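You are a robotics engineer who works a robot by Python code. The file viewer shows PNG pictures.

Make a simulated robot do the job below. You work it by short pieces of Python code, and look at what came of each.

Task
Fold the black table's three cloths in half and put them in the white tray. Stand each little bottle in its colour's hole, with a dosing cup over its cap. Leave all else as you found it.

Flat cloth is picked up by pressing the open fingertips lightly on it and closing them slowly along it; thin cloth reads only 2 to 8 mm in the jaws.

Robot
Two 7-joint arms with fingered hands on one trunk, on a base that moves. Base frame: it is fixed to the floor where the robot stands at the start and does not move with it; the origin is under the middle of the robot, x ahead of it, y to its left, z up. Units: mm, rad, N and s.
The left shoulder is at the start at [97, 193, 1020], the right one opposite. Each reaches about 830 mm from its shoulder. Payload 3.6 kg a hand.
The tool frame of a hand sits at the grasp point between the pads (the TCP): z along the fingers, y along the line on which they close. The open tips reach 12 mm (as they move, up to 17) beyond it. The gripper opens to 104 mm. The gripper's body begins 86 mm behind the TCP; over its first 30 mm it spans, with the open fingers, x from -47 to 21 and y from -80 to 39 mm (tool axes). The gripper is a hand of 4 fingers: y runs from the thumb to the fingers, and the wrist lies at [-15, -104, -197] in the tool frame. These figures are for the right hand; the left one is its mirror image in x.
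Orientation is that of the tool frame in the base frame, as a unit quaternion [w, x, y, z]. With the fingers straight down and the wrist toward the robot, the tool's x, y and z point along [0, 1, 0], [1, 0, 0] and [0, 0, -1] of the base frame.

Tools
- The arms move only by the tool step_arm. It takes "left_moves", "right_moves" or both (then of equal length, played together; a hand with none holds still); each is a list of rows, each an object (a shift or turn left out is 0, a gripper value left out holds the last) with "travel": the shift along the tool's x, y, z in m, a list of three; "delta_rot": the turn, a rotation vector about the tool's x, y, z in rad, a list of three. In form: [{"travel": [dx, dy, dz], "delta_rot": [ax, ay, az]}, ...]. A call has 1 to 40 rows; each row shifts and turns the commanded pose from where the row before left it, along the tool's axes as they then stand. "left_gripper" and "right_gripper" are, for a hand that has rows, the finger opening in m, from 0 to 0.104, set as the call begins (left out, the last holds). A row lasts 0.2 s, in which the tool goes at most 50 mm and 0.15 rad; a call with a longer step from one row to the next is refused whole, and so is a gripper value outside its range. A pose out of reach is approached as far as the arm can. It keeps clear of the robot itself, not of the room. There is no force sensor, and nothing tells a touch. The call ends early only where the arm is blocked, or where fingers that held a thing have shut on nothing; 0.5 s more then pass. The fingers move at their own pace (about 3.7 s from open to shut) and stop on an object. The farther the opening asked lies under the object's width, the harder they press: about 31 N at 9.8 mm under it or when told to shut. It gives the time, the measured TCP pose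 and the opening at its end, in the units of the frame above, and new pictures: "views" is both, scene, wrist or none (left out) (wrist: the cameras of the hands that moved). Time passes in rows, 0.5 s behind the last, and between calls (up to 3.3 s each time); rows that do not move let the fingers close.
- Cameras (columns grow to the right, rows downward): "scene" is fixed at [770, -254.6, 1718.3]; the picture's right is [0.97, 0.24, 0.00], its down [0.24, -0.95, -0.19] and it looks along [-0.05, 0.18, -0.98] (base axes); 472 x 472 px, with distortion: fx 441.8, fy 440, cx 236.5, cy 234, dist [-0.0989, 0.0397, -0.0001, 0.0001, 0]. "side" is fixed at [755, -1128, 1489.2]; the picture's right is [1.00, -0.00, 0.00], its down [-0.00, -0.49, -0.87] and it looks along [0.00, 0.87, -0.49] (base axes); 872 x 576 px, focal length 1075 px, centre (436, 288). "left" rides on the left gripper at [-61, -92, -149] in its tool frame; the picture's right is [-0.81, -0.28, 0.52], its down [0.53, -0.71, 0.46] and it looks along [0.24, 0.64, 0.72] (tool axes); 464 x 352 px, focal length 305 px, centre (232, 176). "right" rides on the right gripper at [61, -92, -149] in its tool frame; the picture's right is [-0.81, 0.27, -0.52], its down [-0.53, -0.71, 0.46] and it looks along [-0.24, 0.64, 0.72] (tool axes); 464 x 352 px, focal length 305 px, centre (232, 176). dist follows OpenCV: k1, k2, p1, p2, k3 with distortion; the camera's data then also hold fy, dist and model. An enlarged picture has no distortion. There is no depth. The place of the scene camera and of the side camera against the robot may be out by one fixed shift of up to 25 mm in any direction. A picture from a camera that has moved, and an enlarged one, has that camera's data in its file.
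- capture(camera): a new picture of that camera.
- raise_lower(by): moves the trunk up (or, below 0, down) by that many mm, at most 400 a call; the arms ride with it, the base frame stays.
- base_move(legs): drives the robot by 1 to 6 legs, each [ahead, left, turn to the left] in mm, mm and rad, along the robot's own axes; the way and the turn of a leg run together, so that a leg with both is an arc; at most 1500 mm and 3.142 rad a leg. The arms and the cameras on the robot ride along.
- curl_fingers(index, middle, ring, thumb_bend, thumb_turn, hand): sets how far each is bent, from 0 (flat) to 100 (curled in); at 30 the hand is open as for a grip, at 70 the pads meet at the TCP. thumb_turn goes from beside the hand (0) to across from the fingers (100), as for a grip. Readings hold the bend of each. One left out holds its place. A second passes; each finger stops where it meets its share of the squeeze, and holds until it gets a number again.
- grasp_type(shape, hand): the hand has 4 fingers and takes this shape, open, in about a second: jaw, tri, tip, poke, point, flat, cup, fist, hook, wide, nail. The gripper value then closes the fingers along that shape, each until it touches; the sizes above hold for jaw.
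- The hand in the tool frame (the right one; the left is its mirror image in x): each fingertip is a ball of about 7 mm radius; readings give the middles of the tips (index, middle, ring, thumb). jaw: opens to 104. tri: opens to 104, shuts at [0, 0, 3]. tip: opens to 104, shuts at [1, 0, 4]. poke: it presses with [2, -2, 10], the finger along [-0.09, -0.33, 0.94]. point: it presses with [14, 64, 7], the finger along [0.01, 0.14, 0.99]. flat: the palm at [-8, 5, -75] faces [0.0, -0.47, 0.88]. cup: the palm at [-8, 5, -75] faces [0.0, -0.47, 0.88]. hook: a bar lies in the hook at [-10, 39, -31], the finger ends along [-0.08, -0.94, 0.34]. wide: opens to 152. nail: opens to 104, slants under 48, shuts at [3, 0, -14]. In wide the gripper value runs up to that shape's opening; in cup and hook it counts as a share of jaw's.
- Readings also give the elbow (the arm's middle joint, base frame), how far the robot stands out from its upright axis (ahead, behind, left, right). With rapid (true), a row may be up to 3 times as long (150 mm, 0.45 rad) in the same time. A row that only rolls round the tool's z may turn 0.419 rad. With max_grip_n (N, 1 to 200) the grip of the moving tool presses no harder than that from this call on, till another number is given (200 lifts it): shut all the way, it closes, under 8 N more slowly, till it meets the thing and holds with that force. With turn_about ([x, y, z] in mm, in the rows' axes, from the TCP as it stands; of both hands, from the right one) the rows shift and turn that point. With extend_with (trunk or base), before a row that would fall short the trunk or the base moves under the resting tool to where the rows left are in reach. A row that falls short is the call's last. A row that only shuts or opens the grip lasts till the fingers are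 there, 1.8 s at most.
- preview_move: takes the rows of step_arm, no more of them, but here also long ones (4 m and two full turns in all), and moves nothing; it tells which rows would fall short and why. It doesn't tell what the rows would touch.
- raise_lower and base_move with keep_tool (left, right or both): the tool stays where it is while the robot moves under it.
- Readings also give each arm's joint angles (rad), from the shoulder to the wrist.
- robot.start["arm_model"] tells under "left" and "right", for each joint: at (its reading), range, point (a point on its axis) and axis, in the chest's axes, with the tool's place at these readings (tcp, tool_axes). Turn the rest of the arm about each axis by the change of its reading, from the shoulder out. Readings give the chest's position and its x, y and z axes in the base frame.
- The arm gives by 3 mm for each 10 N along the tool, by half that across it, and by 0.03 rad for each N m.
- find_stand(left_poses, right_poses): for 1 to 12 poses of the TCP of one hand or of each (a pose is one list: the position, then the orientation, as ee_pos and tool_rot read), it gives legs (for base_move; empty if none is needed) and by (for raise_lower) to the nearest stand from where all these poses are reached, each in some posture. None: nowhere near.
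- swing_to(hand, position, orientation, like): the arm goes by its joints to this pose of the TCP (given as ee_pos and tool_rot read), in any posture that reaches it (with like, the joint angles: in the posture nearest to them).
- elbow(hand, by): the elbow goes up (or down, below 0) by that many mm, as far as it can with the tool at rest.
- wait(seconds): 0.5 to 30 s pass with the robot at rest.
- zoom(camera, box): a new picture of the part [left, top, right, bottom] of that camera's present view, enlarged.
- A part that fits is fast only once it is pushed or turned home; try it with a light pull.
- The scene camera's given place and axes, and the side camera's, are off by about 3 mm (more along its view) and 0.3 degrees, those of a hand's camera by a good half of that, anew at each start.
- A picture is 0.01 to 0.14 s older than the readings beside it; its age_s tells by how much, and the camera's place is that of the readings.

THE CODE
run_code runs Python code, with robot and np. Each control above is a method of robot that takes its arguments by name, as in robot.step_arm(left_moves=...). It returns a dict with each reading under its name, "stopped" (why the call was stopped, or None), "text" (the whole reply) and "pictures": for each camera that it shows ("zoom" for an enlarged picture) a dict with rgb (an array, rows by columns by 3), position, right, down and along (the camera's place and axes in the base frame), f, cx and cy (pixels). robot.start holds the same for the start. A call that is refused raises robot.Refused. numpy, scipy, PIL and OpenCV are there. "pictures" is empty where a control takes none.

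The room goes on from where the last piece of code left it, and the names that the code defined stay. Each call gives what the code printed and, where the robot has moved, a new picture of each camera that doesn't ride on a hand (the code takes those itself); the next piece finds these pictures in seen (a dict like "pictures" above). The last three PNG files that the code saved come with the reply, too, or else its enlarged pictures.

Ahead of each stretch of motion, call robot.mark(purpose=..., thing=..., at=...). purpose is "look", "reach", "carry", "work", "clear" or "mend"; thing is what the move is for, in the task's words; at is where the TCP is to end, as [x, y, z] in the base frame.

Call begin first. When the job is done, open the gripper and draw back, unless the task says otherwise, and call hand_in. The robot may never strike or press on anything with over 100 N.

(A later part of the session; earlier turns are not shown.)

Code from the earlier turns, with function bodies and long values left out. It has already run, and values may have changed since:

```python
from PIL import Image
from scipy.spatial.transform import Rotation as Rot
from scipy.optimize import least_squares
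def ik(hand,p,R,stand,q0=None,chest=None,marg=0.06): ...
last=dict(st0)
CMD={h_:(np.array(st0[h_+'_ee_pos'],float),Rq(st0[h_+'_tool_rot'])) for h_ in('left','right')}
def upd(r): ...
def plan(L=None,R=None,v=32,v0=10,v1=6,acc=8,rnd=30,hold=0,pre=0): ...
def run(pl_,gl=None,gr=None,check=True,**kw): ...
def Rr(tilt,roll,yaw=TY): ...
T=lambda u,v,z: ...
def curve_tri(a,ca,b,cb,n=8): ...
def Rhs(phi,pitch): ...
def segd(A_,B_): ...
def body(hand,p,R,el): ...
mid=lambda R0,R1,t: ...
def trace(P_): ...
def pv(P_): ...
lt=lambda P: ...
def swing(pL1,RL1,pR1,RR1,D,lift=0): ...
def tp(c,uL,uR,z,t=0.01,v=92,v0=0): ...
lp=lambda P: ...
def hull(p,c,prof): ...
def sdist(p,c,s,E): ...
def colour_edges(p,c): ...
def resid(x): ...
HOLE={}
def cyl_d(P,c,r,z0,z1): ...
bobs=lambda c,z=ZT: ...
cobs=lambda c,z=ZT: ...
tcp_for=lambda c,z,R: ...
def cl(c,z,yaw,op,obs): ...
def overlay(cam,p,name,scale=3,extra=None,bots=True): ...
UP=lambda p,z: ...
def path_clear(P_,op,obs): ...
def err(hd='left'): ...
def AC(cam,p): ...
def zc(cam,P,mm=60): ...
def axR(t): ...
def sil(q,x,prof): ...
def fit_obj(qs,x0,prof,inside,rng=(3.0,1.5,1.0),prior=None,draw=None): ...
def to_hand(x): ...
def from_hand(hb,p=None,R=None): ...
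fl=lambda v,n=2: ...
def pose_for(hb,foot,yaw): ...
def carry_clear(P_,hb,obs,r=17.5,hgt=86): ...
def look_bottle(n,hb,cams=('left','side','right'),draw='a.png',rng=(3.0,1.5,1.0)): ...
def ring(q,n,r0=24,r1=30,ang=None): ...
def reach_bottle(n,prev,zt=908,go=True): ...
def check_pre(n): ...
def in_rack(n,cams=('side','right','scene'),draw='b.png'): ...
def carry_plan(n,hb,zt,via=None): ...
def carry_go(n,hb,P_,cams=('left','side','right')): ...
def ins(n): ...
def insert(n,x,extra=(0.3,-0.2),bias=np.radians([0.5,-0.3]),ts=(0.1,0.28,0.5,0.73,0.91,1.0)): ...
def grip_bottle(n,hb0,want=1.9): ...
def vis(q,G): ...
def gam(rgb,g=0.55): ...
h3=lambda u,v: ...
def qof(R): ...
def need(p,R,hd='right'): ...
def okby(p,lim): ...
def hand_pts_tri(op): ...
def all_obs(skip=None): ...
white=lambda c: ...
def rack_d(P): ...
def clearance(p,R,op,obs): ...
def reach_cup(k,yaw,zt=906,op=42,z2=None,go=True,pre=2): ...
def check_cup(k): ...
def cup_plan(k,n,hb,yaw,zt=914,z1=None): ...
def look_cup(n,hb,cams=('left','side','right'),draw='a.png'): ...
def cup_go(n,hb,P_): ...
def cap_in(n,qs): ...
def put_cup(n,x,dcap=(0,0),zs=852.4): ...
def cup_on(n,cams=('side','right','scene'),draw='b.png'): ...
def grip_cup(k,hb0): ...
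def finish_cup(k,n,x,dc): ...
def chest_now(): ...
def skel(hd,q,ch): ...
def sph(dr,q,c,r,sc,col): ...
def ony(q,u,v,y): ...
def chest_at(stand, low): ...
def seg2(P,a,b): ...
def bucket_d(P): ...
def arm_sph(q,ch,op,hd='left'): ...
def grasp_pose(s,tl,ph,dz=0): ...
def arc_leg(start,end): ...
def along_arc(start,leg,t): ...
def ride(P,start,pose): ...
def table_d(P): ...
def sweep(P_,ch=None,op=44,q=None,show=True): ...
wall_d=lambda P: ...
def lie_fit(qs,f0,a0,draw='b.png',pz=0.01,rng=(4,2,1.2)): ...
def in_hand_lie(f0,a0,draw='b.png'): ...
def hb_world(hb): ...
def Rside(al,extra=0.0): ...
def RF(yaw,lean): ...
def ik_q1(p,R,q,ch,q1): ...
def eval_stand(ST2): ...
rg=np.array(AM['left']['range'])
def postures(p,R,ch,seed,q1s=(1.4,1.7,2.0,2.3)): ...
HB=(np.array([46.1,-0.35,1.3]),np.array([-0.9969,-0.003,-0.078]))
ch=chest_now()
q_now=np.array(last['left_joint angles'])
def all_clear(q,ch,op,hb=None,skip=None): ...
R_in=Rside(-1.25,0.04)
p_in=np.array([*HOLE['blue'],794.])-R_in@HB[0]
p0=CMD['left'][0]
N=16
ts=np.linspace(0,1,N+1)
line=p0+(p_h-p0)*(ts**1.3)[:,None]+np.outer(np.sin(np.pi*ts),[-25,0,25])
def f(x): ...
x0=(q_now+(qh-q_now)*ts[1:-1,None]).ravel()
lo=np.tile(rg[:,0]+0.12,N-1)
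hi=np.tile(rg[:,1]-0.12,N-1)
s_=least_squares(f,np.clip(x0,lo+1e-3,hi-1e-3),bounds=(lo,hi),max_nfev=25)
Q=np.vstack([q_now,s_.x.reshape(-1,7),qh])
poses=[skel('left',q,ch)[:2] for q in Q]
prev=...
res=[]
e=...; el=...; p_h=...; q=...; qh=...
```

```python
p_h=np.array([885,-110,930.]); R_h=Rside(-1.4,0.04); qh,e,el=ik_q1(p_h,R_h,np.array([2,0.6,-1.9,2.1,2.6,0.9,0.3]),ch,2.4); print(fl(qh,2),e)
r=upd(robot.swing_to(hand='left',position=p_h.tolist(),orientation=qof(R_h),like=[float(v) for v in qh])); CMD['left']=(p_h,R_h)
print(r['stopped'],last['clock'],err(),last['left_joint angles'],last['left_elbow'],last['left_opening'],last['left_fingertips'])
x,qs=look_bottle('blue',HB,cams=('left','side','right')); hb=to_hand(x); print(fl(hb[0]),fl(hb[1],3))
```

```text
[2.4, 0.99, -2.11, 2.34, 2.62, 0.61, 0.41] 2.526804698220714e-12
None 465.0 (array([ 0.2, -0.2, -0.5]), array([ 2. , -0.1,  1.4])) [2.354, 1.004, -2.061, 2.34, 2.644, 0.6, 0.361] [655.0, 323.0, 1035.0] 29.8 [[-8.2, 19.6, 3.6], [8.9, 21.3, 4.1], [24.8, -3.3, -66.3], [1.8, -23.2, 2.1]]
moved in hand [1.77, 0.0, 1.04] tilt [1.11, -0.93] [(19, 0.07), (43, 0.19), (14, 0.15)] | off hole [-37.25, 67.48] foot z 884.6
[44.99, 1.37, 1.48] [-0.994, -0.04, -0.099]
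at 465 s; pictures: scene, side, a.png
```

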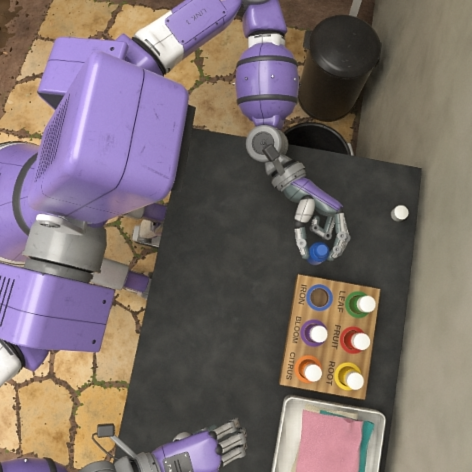

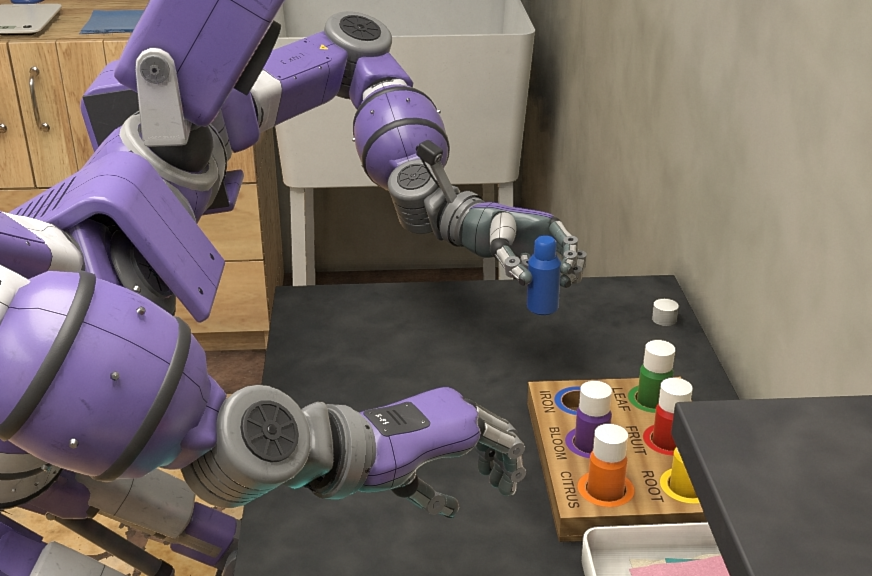

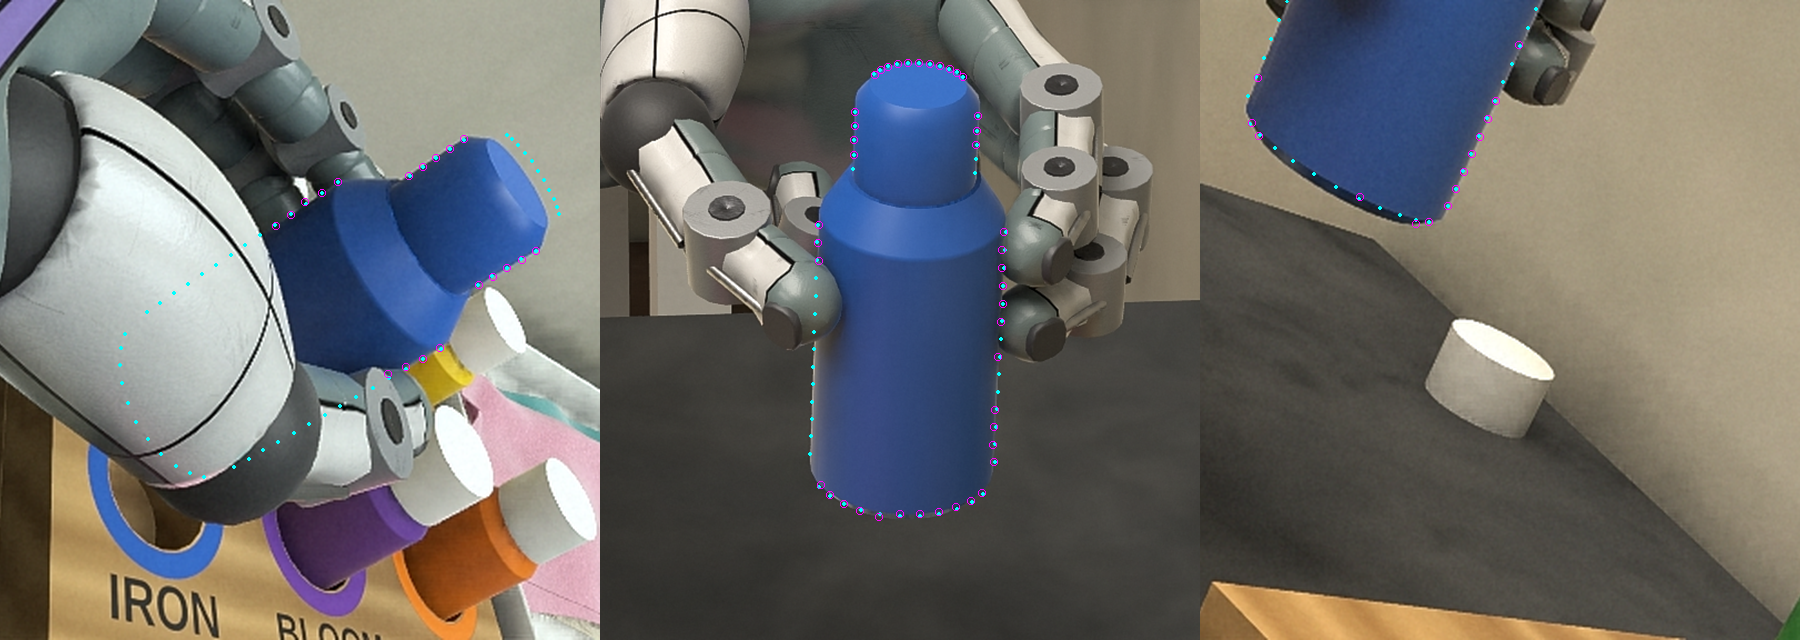

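```python
a=robot.capture(camera='scene')['pictures']['scene']['rgb']; b=robot.capture(camera='side')['pictures']['side']['rgb']
Image.fromarray(a).resize((944,944)).save('a.png'); Image.fromarray(b).save('b.png')
```

```text
at 465 s; pictures: a.png, b.png
```

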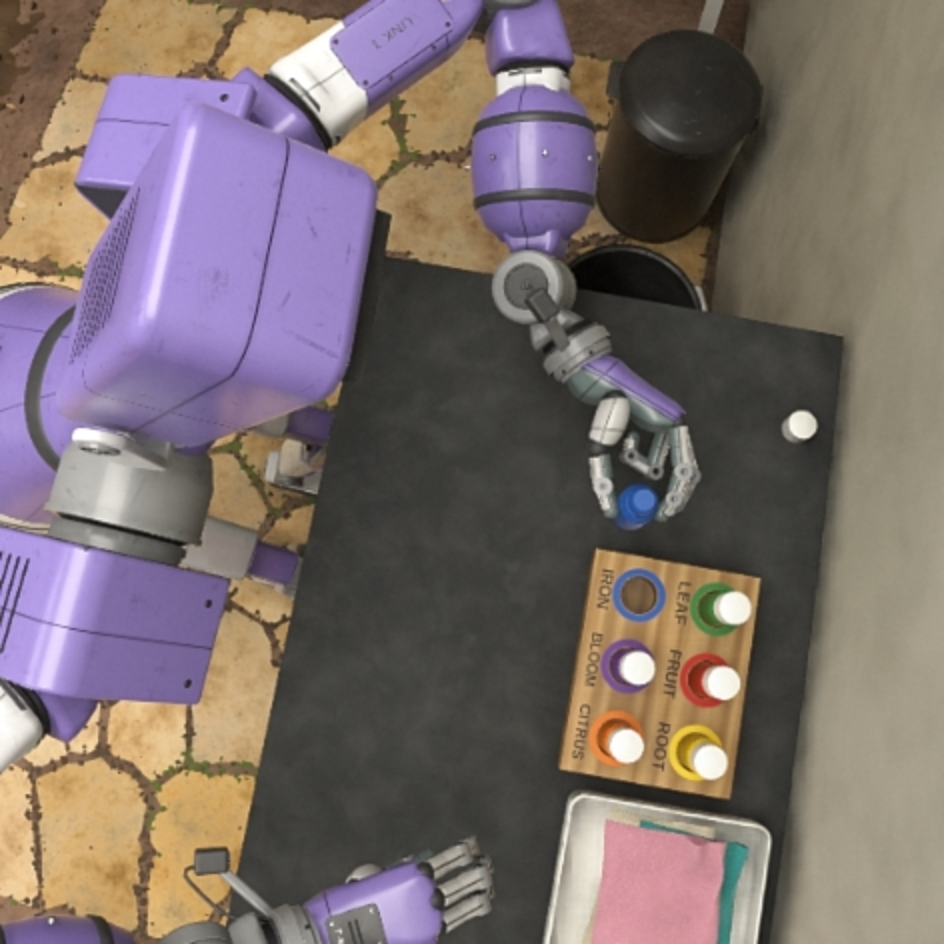

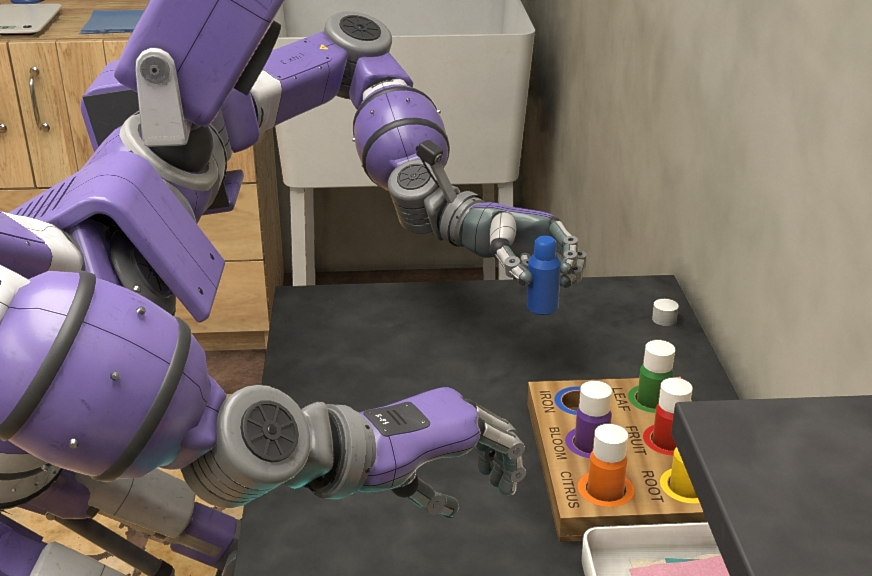

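```python
x,qs=look_bottle('blue',hb,cams=('scene','side','right'))
h2=to_hand(x); print(fl(x[:3]),fl(h2[0]),fl(h2[1],3))
x3,qs3=look_bottle('blue',hb,cams=('left','side','scene'),draw='b.png')
h3=to_hand(x3); print(fl(x3[:3]),fl(h3[0]),fl(h3[1],3))
print(last['left_fingertips'],last['left_opening'],err())
```

```text
moved in hand [0.21, 1.04, -0.1] tilt [1.75, -1.07] [(36, 0.06), (41, 0.12), (12, 0.42)] | off hole [-37.04, 68.51] foot z 884.5
[885.18, -105.44, 884.52] [45.2, 1.76, 0.51] [-0.995, -0.045, -0.088]
moved in hand [-0.03, 1.02, -0.08] tilt [1.8, -0.91] [(16, 0.09), (42, 0.11), (38, 0.08)] | off hole [-37.28, 68.5] foot z 884.5
[884.95, -105.45, 884.54] [45.19, 1.52, 0.48] [-0.995, -0.042, -0.087]
[[-8.2, 19.6, 3.6], [8.9, 21.3, 4.1], [24.8, -3.3, -66.3], [1.8, -23.2, 2.1]] 29.8 (array([ 0.2, -0.2, -0.5]), array([ 2. , -0.1,  1.4]))
at 465 s; pictures: a.png, b.png
```

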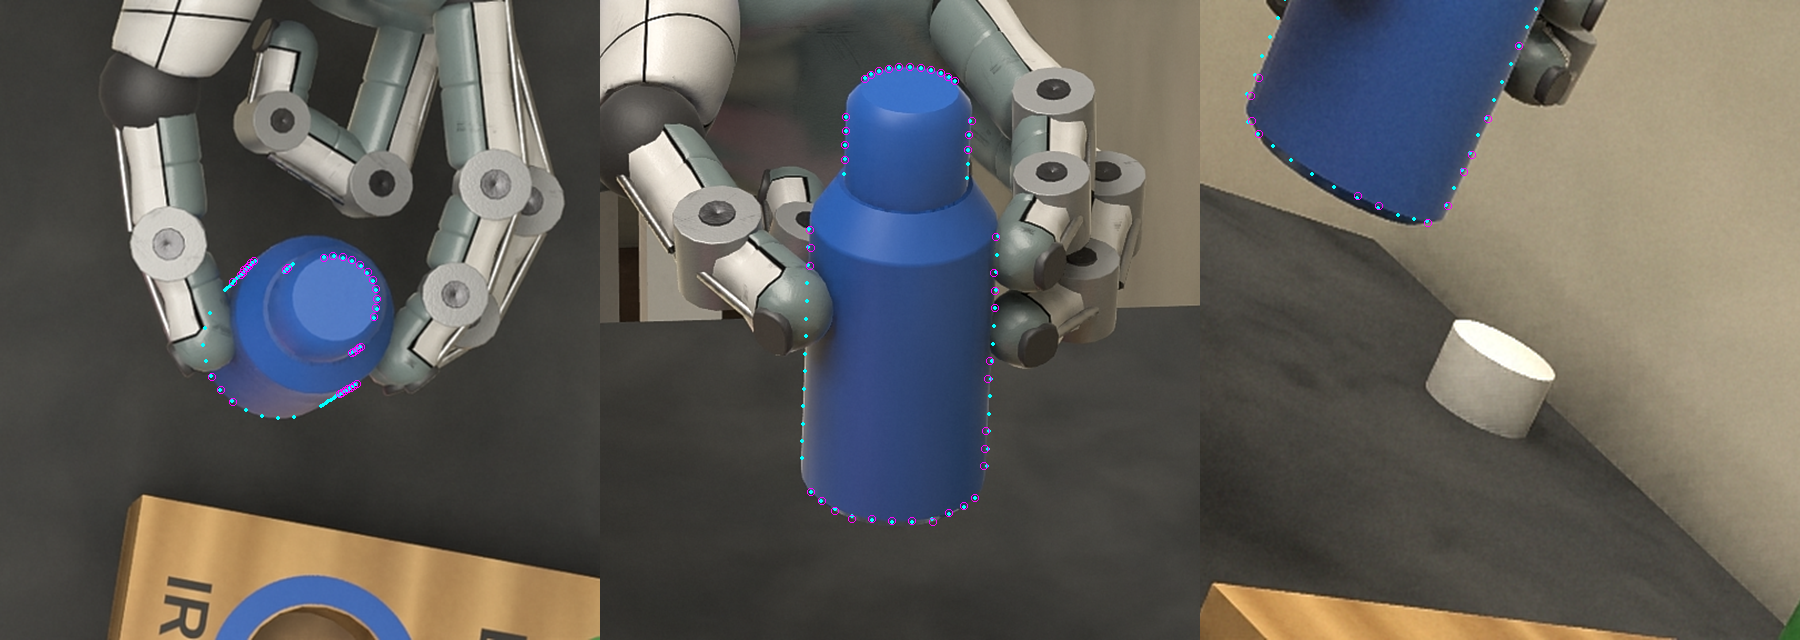

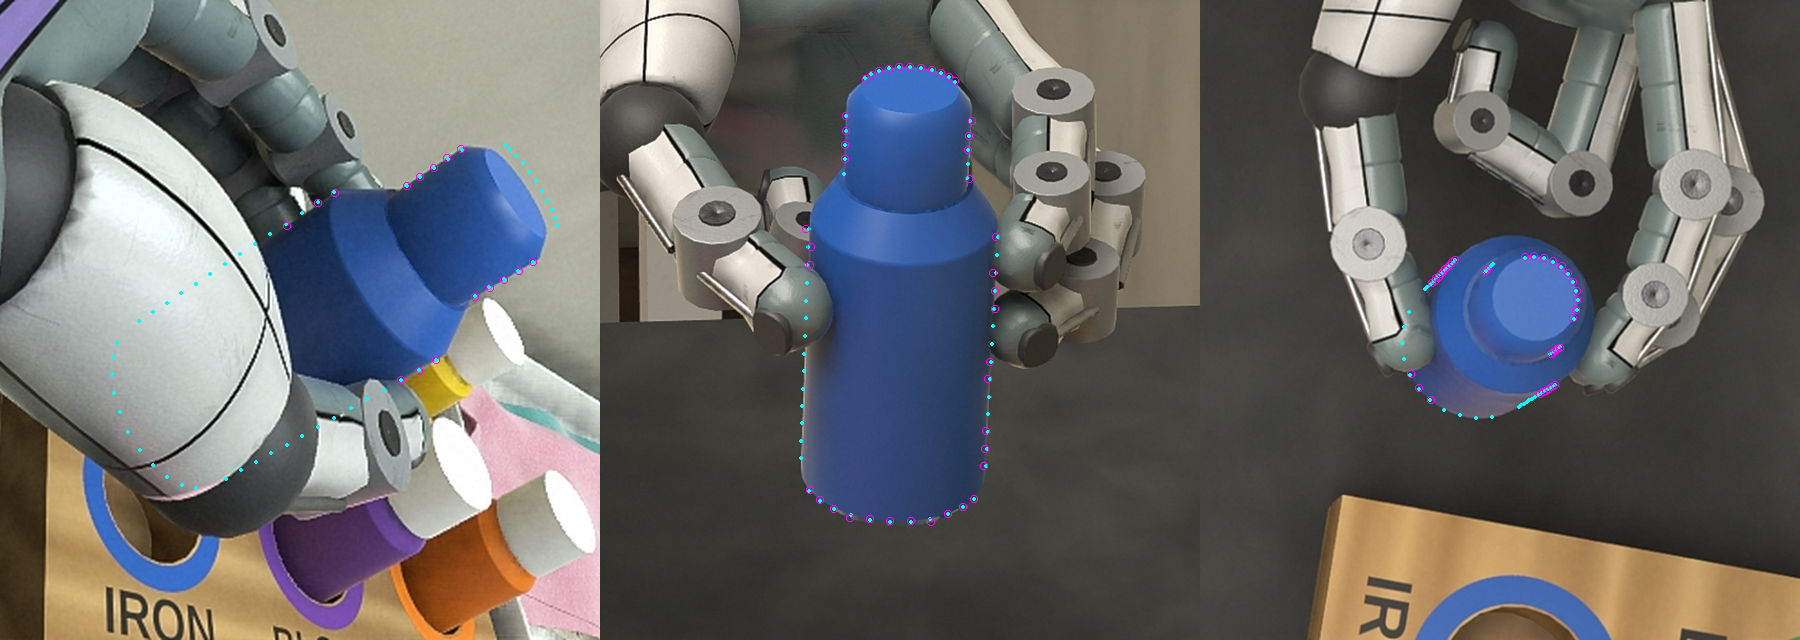

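```python
hb=((h2[0]+h3[0])/2,(h2[1]+h3[1])/2); hb=(hb[0],hb[1]/np.linalg.norm(hb[1])); HB=hb
R_in=Rside(-1.25,0.0); print(fl(R_in@hb[1],3), fl(R_in@np.array([15,-104,-197.])))
R_in2=Rside(-1.25,0.02); print(fl(R_in2@hb[1],3), fl(R_in2@np.array([15,-104,-197.])))
print(fl(CMD['left'][1]@hb[1],3), fl(CMD['left'][1]@np.array([15,-104,-197.])))
ch=chest_now()
for R_ in (R_in,R_in2):
    q=np.array(last['left_joint angles'])
    for zf in (850,818,805,800,795,790):
        p=np.r_[HOLE['blue'],zf]-R_@hb[0]
        q,e,el=ik('left',p,R_,None,q,ch); print(zf,fl(p),round(e,1),fl(el,0),fl(q,2),all_clear(q,ch,30,None,'blue'))
```

```text
[-0.0, 0.0, 1.0] [-161.09, 154.44, 6.81]
[0.014, -0.014, 1.0] [-160.96, 154.32, 11.28]
[-0.017, -0.029, 0.999] [-135.96, 176.84, 9.64]
850 [923.63, -177.13, 895.09] 0.0 [731.0, 245.0, 1007.0] [2.2, 0.66, -2.0, 2.19, 2.74, 0.96, 0.34] {'p': [924.0, -177.0, 895.0], 'table': 72, 'rack': 48, 'things': 27, 'wall': 150}
818 [923.63, -177.13, 863.09] 0.0 [731.0, 241.0, 985.0] [2.12, 0.64, -2.02, 2.14, 2.64, 0.96, 0.38] {'p': [924.0, -177.0, 863.0], 'table': 40, 'rack': 17, 'things': 23, 'wall': 150}
805 [923.63, -177.13, 850.09] 0.0 [731.0, 239.0, 977.0] [2.09, 0.63, -2.03, 2.11, 2.6, 0.96, 0.39] {'p': [924.0, -177.0, 850.0], 'table': 27, 'rack': 5, 'things': 23, 'wall': 150}
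800 [923.63, -177.13, 845.09] 0.0 [731.0, 238.0, 973.0] [2.08, 0.63, -2.03, 2.1, 2.58, 0.96, 0.4] {'p': [924.0, -177.0, 845.0], 'table': 22, 'rack': 1, 'things': 23, 'wall': 150}
795 [923.63, -177.13, 840.09] 0.0 [731.0, 238.0, 970.0] [2.07, 0.63, -2.03, 2.09, 2.57, 0.96, 0.4] {'p': [924.0, -177.0, 840.0], 'table': 17, 'rack': -2, 'things': 23, 'wall': 150}
790 [923.63, -177.13, 835.09] 0.0 [731.0, 237.0, 967.0] [2.05, 0.62, -2.04, 2.08, 2.55, 0.96, 0.41] {'p': [924.0, -177.0, 835.0], 'table': 12, 'rack': -6, 'things': 23, 'wall': 150}
850 [924.28, -177.76, 895.02] 0.0 [732.0, 244.0, 1013.0] [2.22, 0.65, -2.01, 2.19, 2.78, 0.96, 0.33] {'p': [924.0, -178.0, 895.0], 'table': 74, 'rack': 49, 'things': 26, 'wall': 150}
818 [924.28, -177.76, 863.02] 0.0 [733.0, 240.0, 990.0] [2.14, 0.63, -2.03, 2.14, 2.68, 0.96, 0.36] {'p': [924.0, -178.0, 863.0], 'table': 42, 'rack': 17, 'things': 22, 'wall': 150}
805 [924.28, -177.76, 850.02] 0.0 [733.0, 238.0, 981.0] [2.11, 0.63, -2.04, 2.12, 2.64, 0.96, 0.38] {'p': [924.0, -178.0, 850.0], 'table': 29, 'rack': 5, 'things': 22, 'wall': 150}
800 [924.28, -177.76, 845.02] 0.0 [732.0, 238.0, 978.0] [2.1, 0.62, -2.04, 2.11, 2.62, 0.96, 0.39] {'p': [924.0, -178.0, 845.0], 'table': 24, 'rack': 1, 'things': 22, 'wall': 150}
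795 [924.28, -177.76, 840.02] 0.0 [732.0, 237.0, 975.0] [2.09, 0.62, -2.04, 2.1, 2.61, 0.96, 0.39] {'p': [924.0, -178.0, 840.0], 'table': 19, 'rack': -2, 'things': 22, 'wall': 150}
790 [924.28, -177.76, 835.02] 0.0 [732.0, 236.0, 971.0] [2.07, 0.62, -2.04, 2.09, 2.59, 0.96, 0.4] {'p': [924.0, -178.0, 835.0], 'table': 14, 'rack': -6, 'things': 22, 'wall': 150}
at 465 s; pictures: none, as the robot has not moved
```

```python
R_in=Rside(-1.25,0.012)
p2=np.r_[HOLE['blue'],819]-R_in@hb[0]
P_=plan(L=[(UP(p2,895),R_in),(p2,R_in)],v=22,v0=4,v1=4,acc=4,rnd=24)
print(len(P_['left']),pv(P_))
q=np.array(last['left_joint angles'])
for p,R in P_['left']:
    q,e,el=ik('left',p,R,None,q,ch); c=all_clear(q,ch,30,hb,'blue'); print(c,fl(el,0))
    assert c['things']>15
robot.mark(purpose='carry',thing='blue bottle, into the blue hole',at=(p2-[0,0,22]).round().tolist())
r=run(P_); print(err(),last['left_fingertips'],last['left_opening'],last['left_joint angles'])
x,qs=look_bottle('blue',hb,cams=('scene','side','right'))
```

```text
10 every row is in reach
{'p': [887.0, -113.0, 928.0], 'table': 94, 'rack': 70, 'things': 95, 'wall': 178} [659.0, 320.0, 1034.0]
{'p': [890.0, -119.0, 926.0], 'table': 91, 'rack': 65, 'things': 88, 'wall': 175} [666.0, 315.0, 1033.0]
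{'p': [895.0, -127.0, 921.0], 'table': 87, 'rack': 59, 'things': 79, 'wall': 172} [677.0, 306.0, 1032.0]
{'p': [901.0, -137.0, 916.0], 'table': 81, 'rack': 52, 'things': 67, 'wall': 167} [690.0, 294.0, 1029.0]
{'p': [908.0, -151.0, 909.0], 'table': 74, 'rack': 44, 'things': 53, 'wall': 161} [705.0, 278.0, 1024.0]
{'p': [918.0, -167.0, 900.0], 'table': 66, 'rack': 36, 'things': 36, 'wall': 155} [722.0, 258.0, 1017.0]
{'p': [923.0, -176.0, 889.0], 'table': 55, 'rack': 25, 'things': 26, 'wall': 151} [731.0, 245.0, 1008.0]
{'p': [924.0, -178.0, 877.0], 'table': 42, 'rack': 12, 'things': 25, 'wall': 150} [732.0, 242.0, 999.0]
{'p': [924.0, -178.0, 868.0], 'table': 33, 'rack': 3, 'things': 24, 'wall': 150} [733.0, 241.0, 993.0]
{'p': [924.0, -178.0, 864.0], 'table': 29, 'rack': 0, 'things': 23, 'wall': 150} [733.0, 240.0, 991.0]
t 467.4 stopped None
  left [ 924.6 -177.9  863.8] err [ 0.6 -0.4 -0.2] rot [ 2. -4. -1.] open 28.8 el [733.0, 240.0, 989.0]
(array([ 0.6, -0.4, -0.2]), array([ 1.5, -3.9, -1.2])) [[-9.1, 19.2, 3.7], [8.9, 21.3, 4.1], [24.8, -3.3, -66.3], [-0.3, -23.2, 2.7]] 28.8 [2.145, 0.635, -2.03, 2.142, 2.663, 0.962, 0.37]
moved in hand [-0.88, -0.88, 0.63] tilt [0.39, 1.55] [(31, 0.19), (33, 0.12), (32, 0.42)] | off hole [-0.12, -1.21] foot z 819.4
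at 467 s; pictures: scene, side, a.png
```

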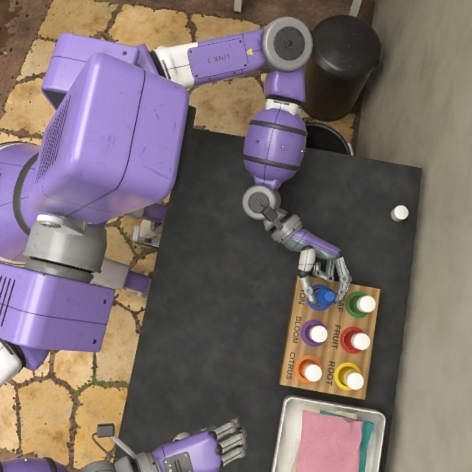

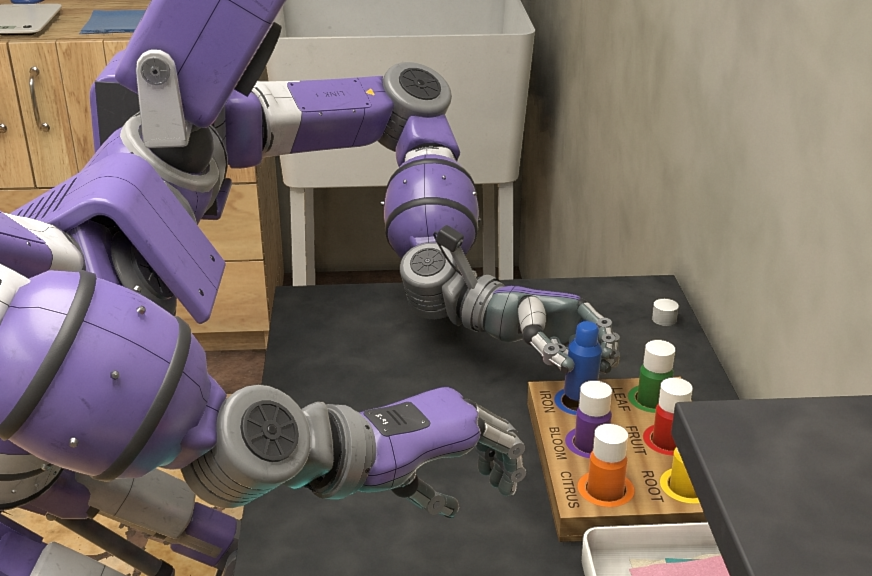

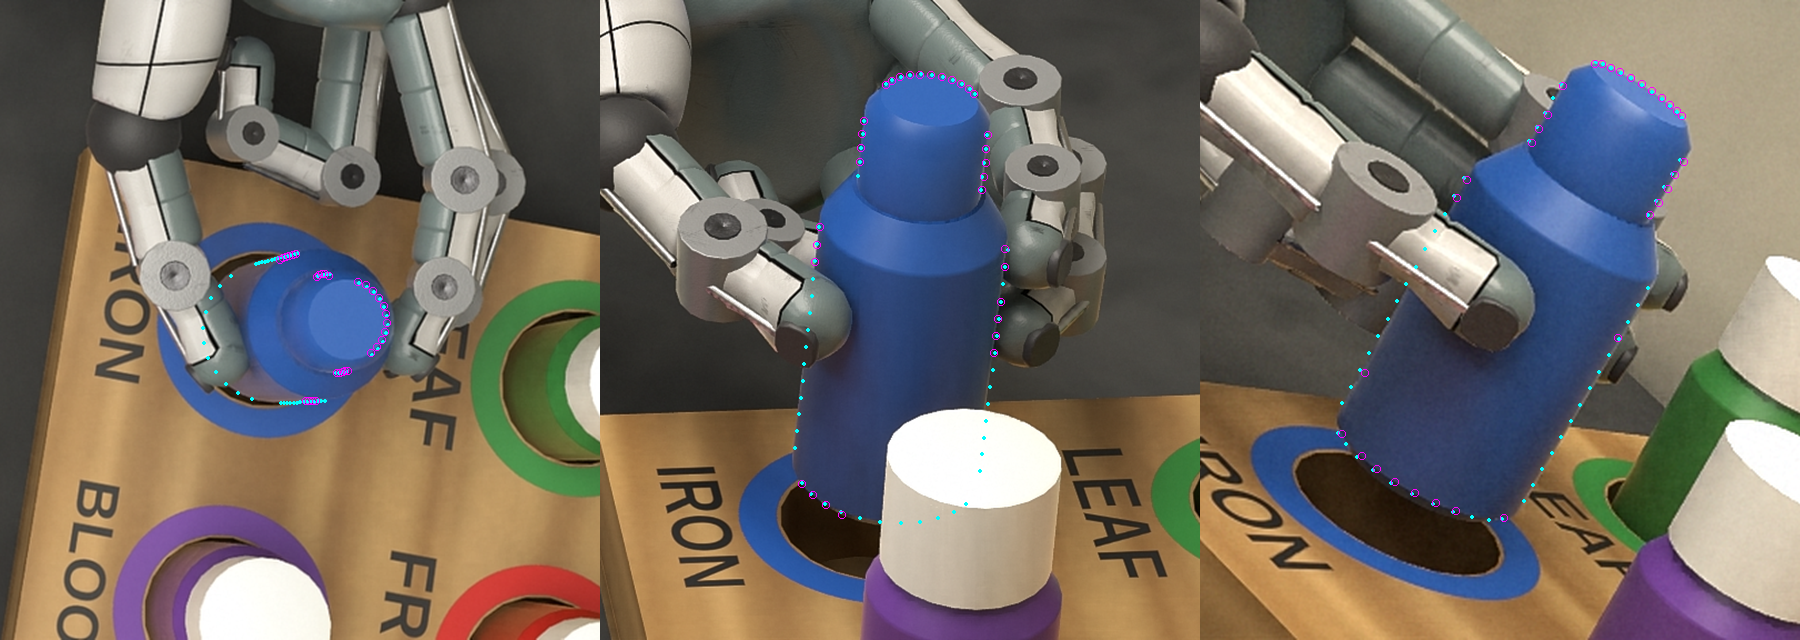

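```python
for q_,nm in zip(qs,('scene','side','right')):
    try: print(nm,ring(q_,'blue'))
    except Exception as e: print(nm,e)
hb2=to_hand(x); 
x2,qs2=look_bottle('blue',hb2,cams=('scene','side'),draw='b.png')
x3,qs3=look_bottle('blue',hb2,cams=('scene','side','left'),draw='c.png')
try: print('left',ring(qs3[2],'blue'))
except Exception as e: print(e)
qq=zc('right',[915,-140,820],60); Image.fromarray(qq['rgb']).resize((1392,1056),Image.LANCZOS).save('a.png')
```

```text
scene ([-0.06, 0.08], 27.0, 0.04)
side ([0.11, 0.12], 27.1, 0.88)
right ([1.02, 0.19], 27.1, 0.11)
moved in hand [0.1, -0.29, -0.17] tilt [0.09, 1.44] [(30, 0.13), (32, 0.08)] | off hole [-0.02, -1.5] foot z 819.2
moved in hand [0.15, -0.06, -0.3] tilt [0.14, 1.46] [(32, 0.16), (33, 0.08), (18, 0.18)] | off hole [0.03, -1.27] foot z 819.1
left ([-1.76, 1.2], 26.7, 0.44)
at 467 s; pictures: b.png, c.png, a.png
```

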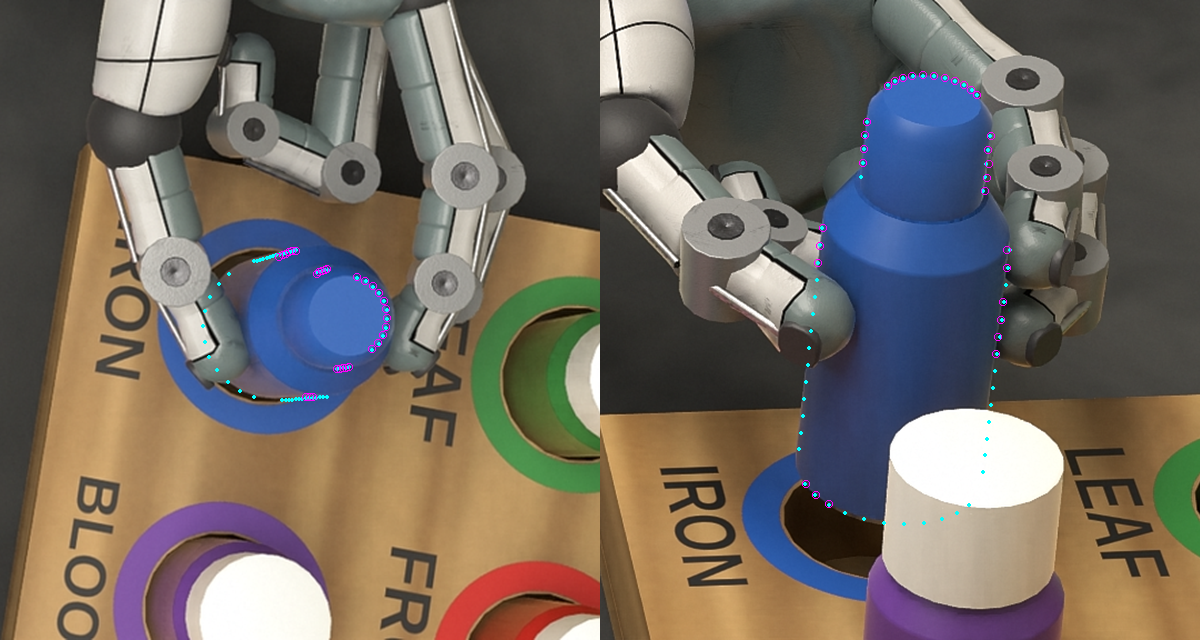

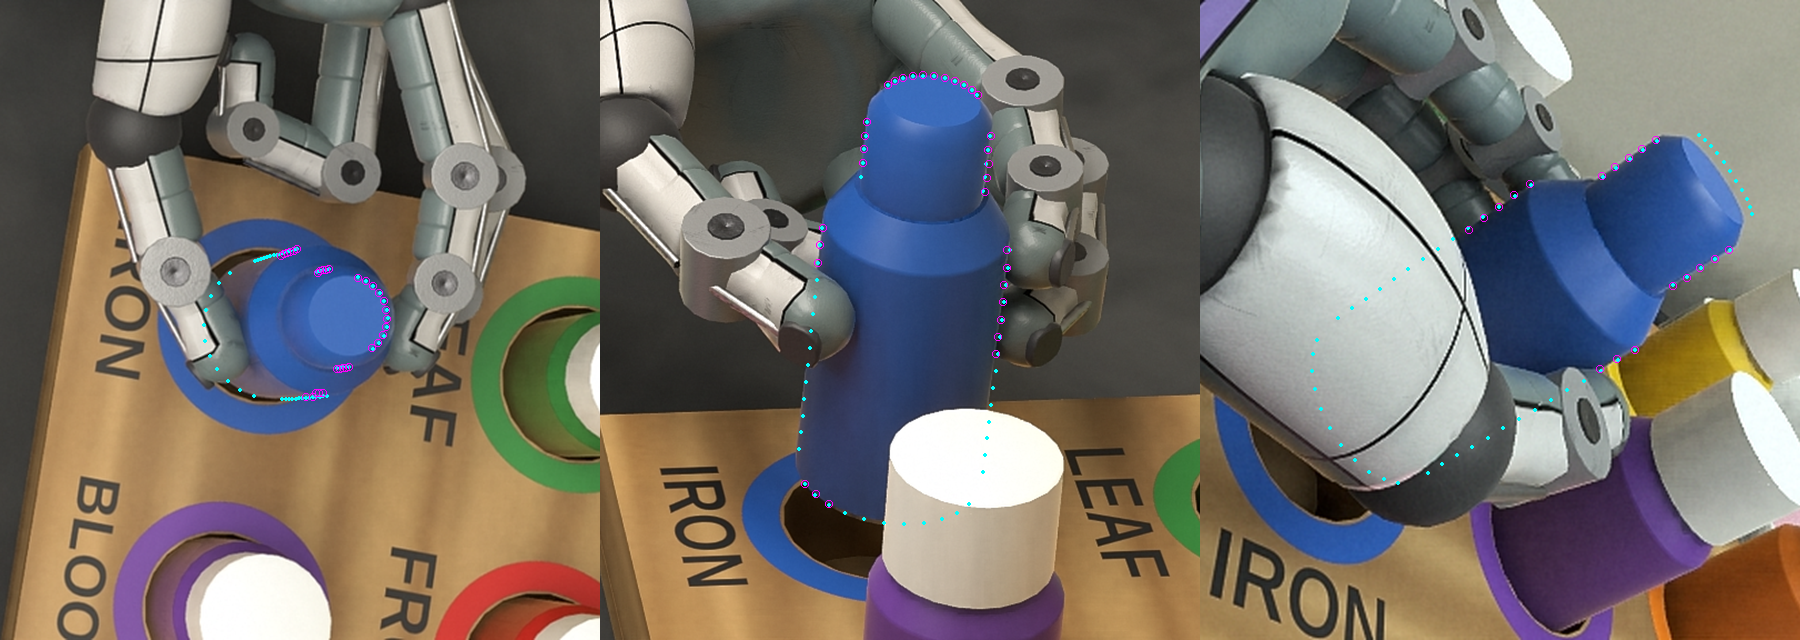

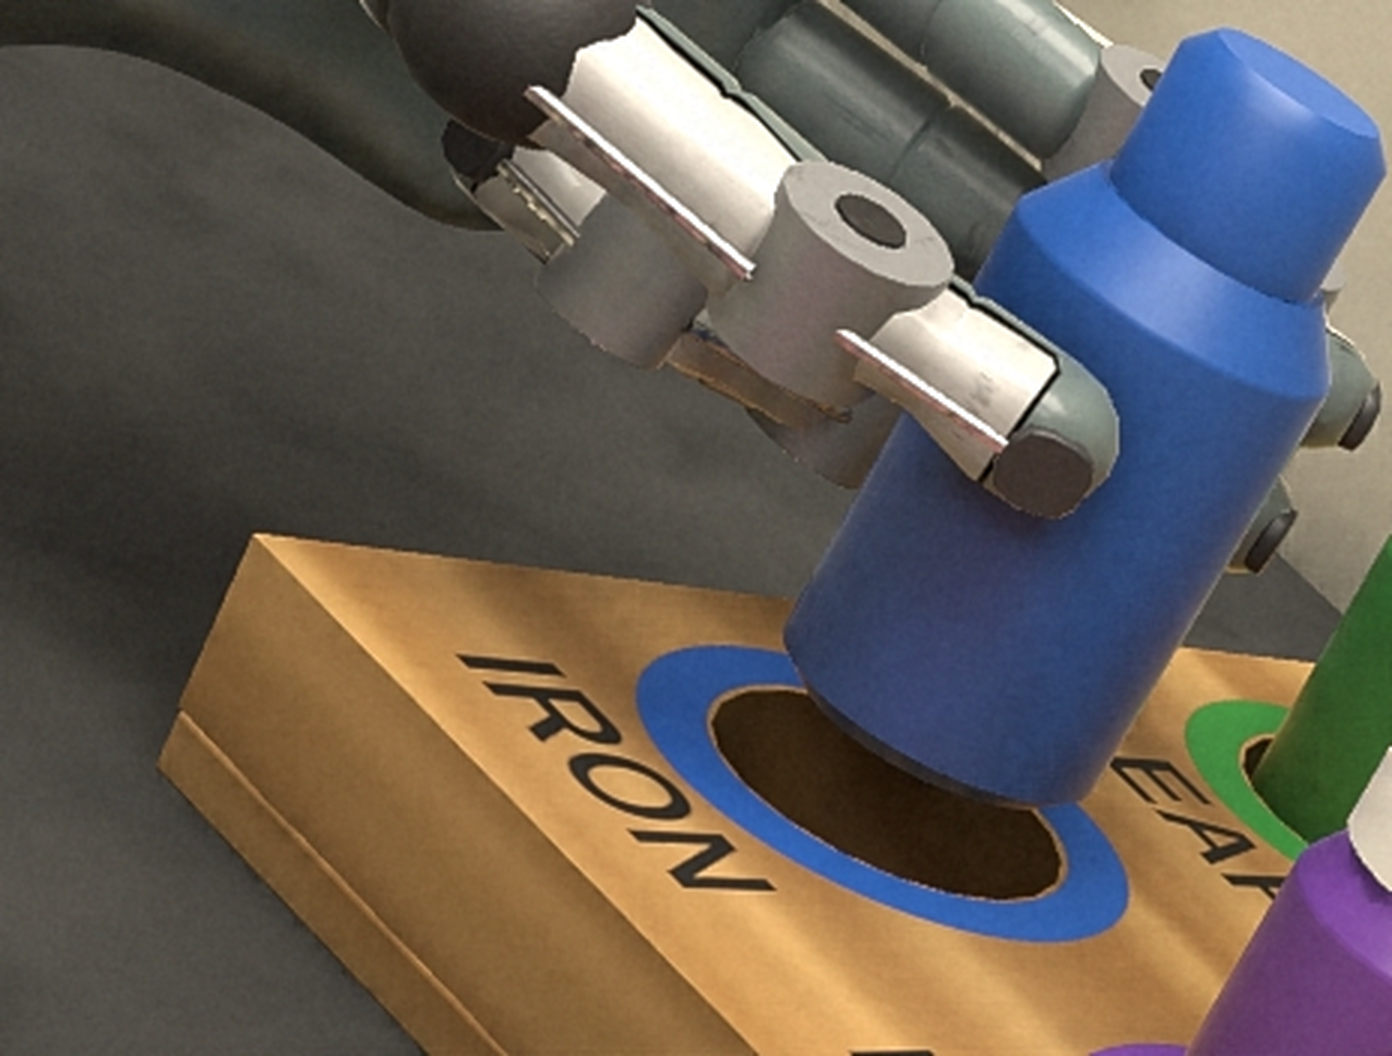

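```python
p,R=CMD['left']; d=np.array([-0.05,1.35,0]); dz=797.5-819.2
r=run({'left':[(p+d+[0,0,dz*t],R) for t in (0.08,0.25,0.48,0.72,0.91,1.0)]}); print(err(),last['left_fingertips'],last['left_opening'])
x,qs=look_bottle('blue',hb2,cams=('scene','side','right'))
```

```text
t 468.8 stopped None
  left [ 924.1 -176.4  843.1] err [ 0.1 -0.2  0.8] rot [ 2. -4. -1.] open 28.8 el [733.0, 237.0, 978.0]
(array([ 0.1, -0.2,  0.8]), array([ 1.5, -3.9, -1.2])) [[-9.1, 19.2, 3.7], [8.9, 21.3, 4.1], [24.8, -3.3, -66.3], [-0.3, -23.2, 2.7]] 28.8
moved in hand [0.37, 0.19, -0.03] tilt [0.6, 1.24] [(32, 0.15), (29, 0.14), (25, 0.42)] | off hole [-0.25, 0.48] foot z 798.7
at 469 s; pictures: scene, side, a.png
```

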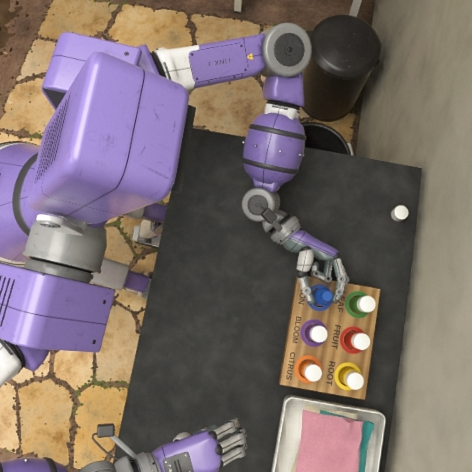

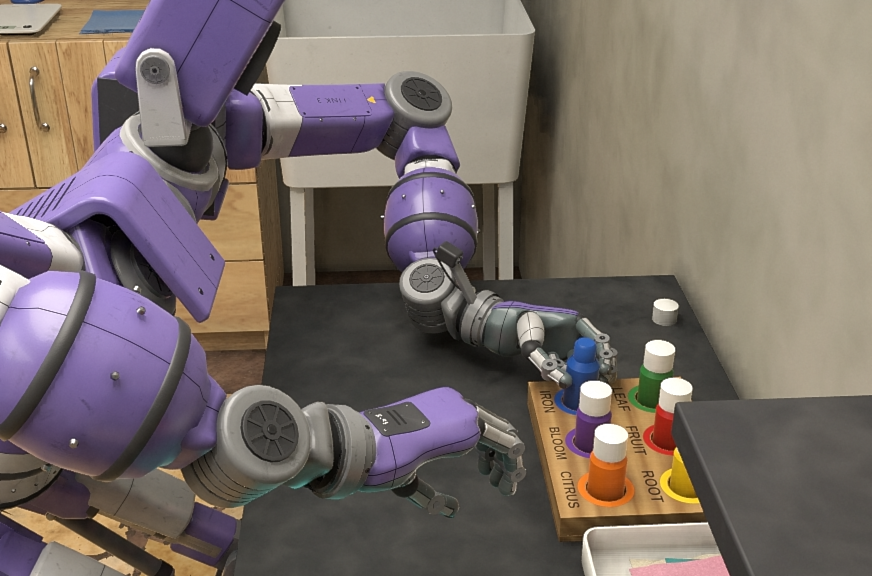

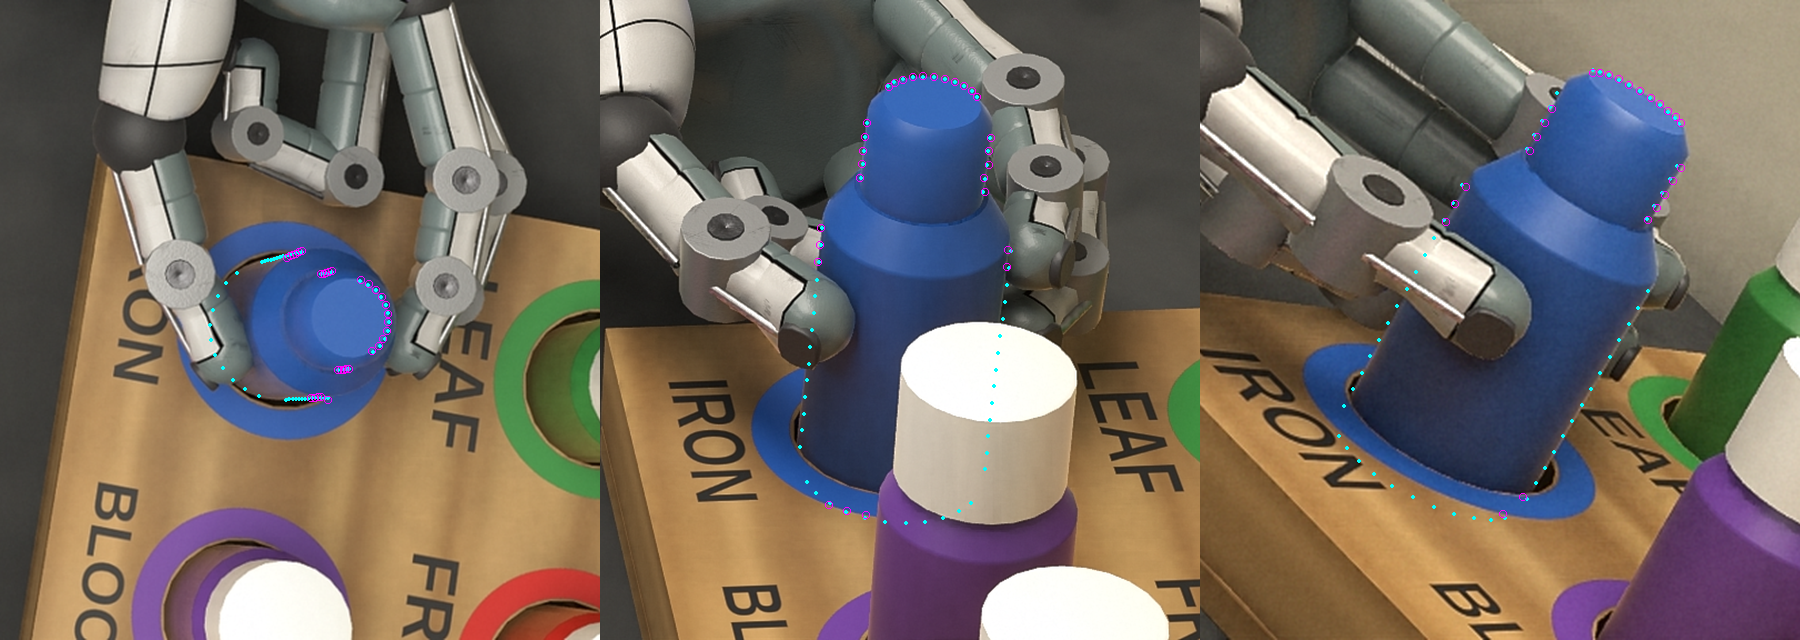

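```python
qa=zc('right',[920,-140,815],28); qb=zc('side',[905,-135,818],35); qc=zc('scene',[915,-135,815],35)
Image.fromarray(qa['rgb']).resize((1160,880),Image.LANCZOS).save('a.png')
Image.fromarray(qb['rgb']).save('b.png'); Image.fromarray(qc['rgb']).resize((944,944),Image.LANCZOS).save('c.png')
print(qa['rgb'].shape,qb['rgb'].shape,qc['rgb'].shape)
```

```text
(352, 464, 3) (576, 872, 3) (472, 472, 3)
at 469 s; pictures: a.png, b.png, c.png
```

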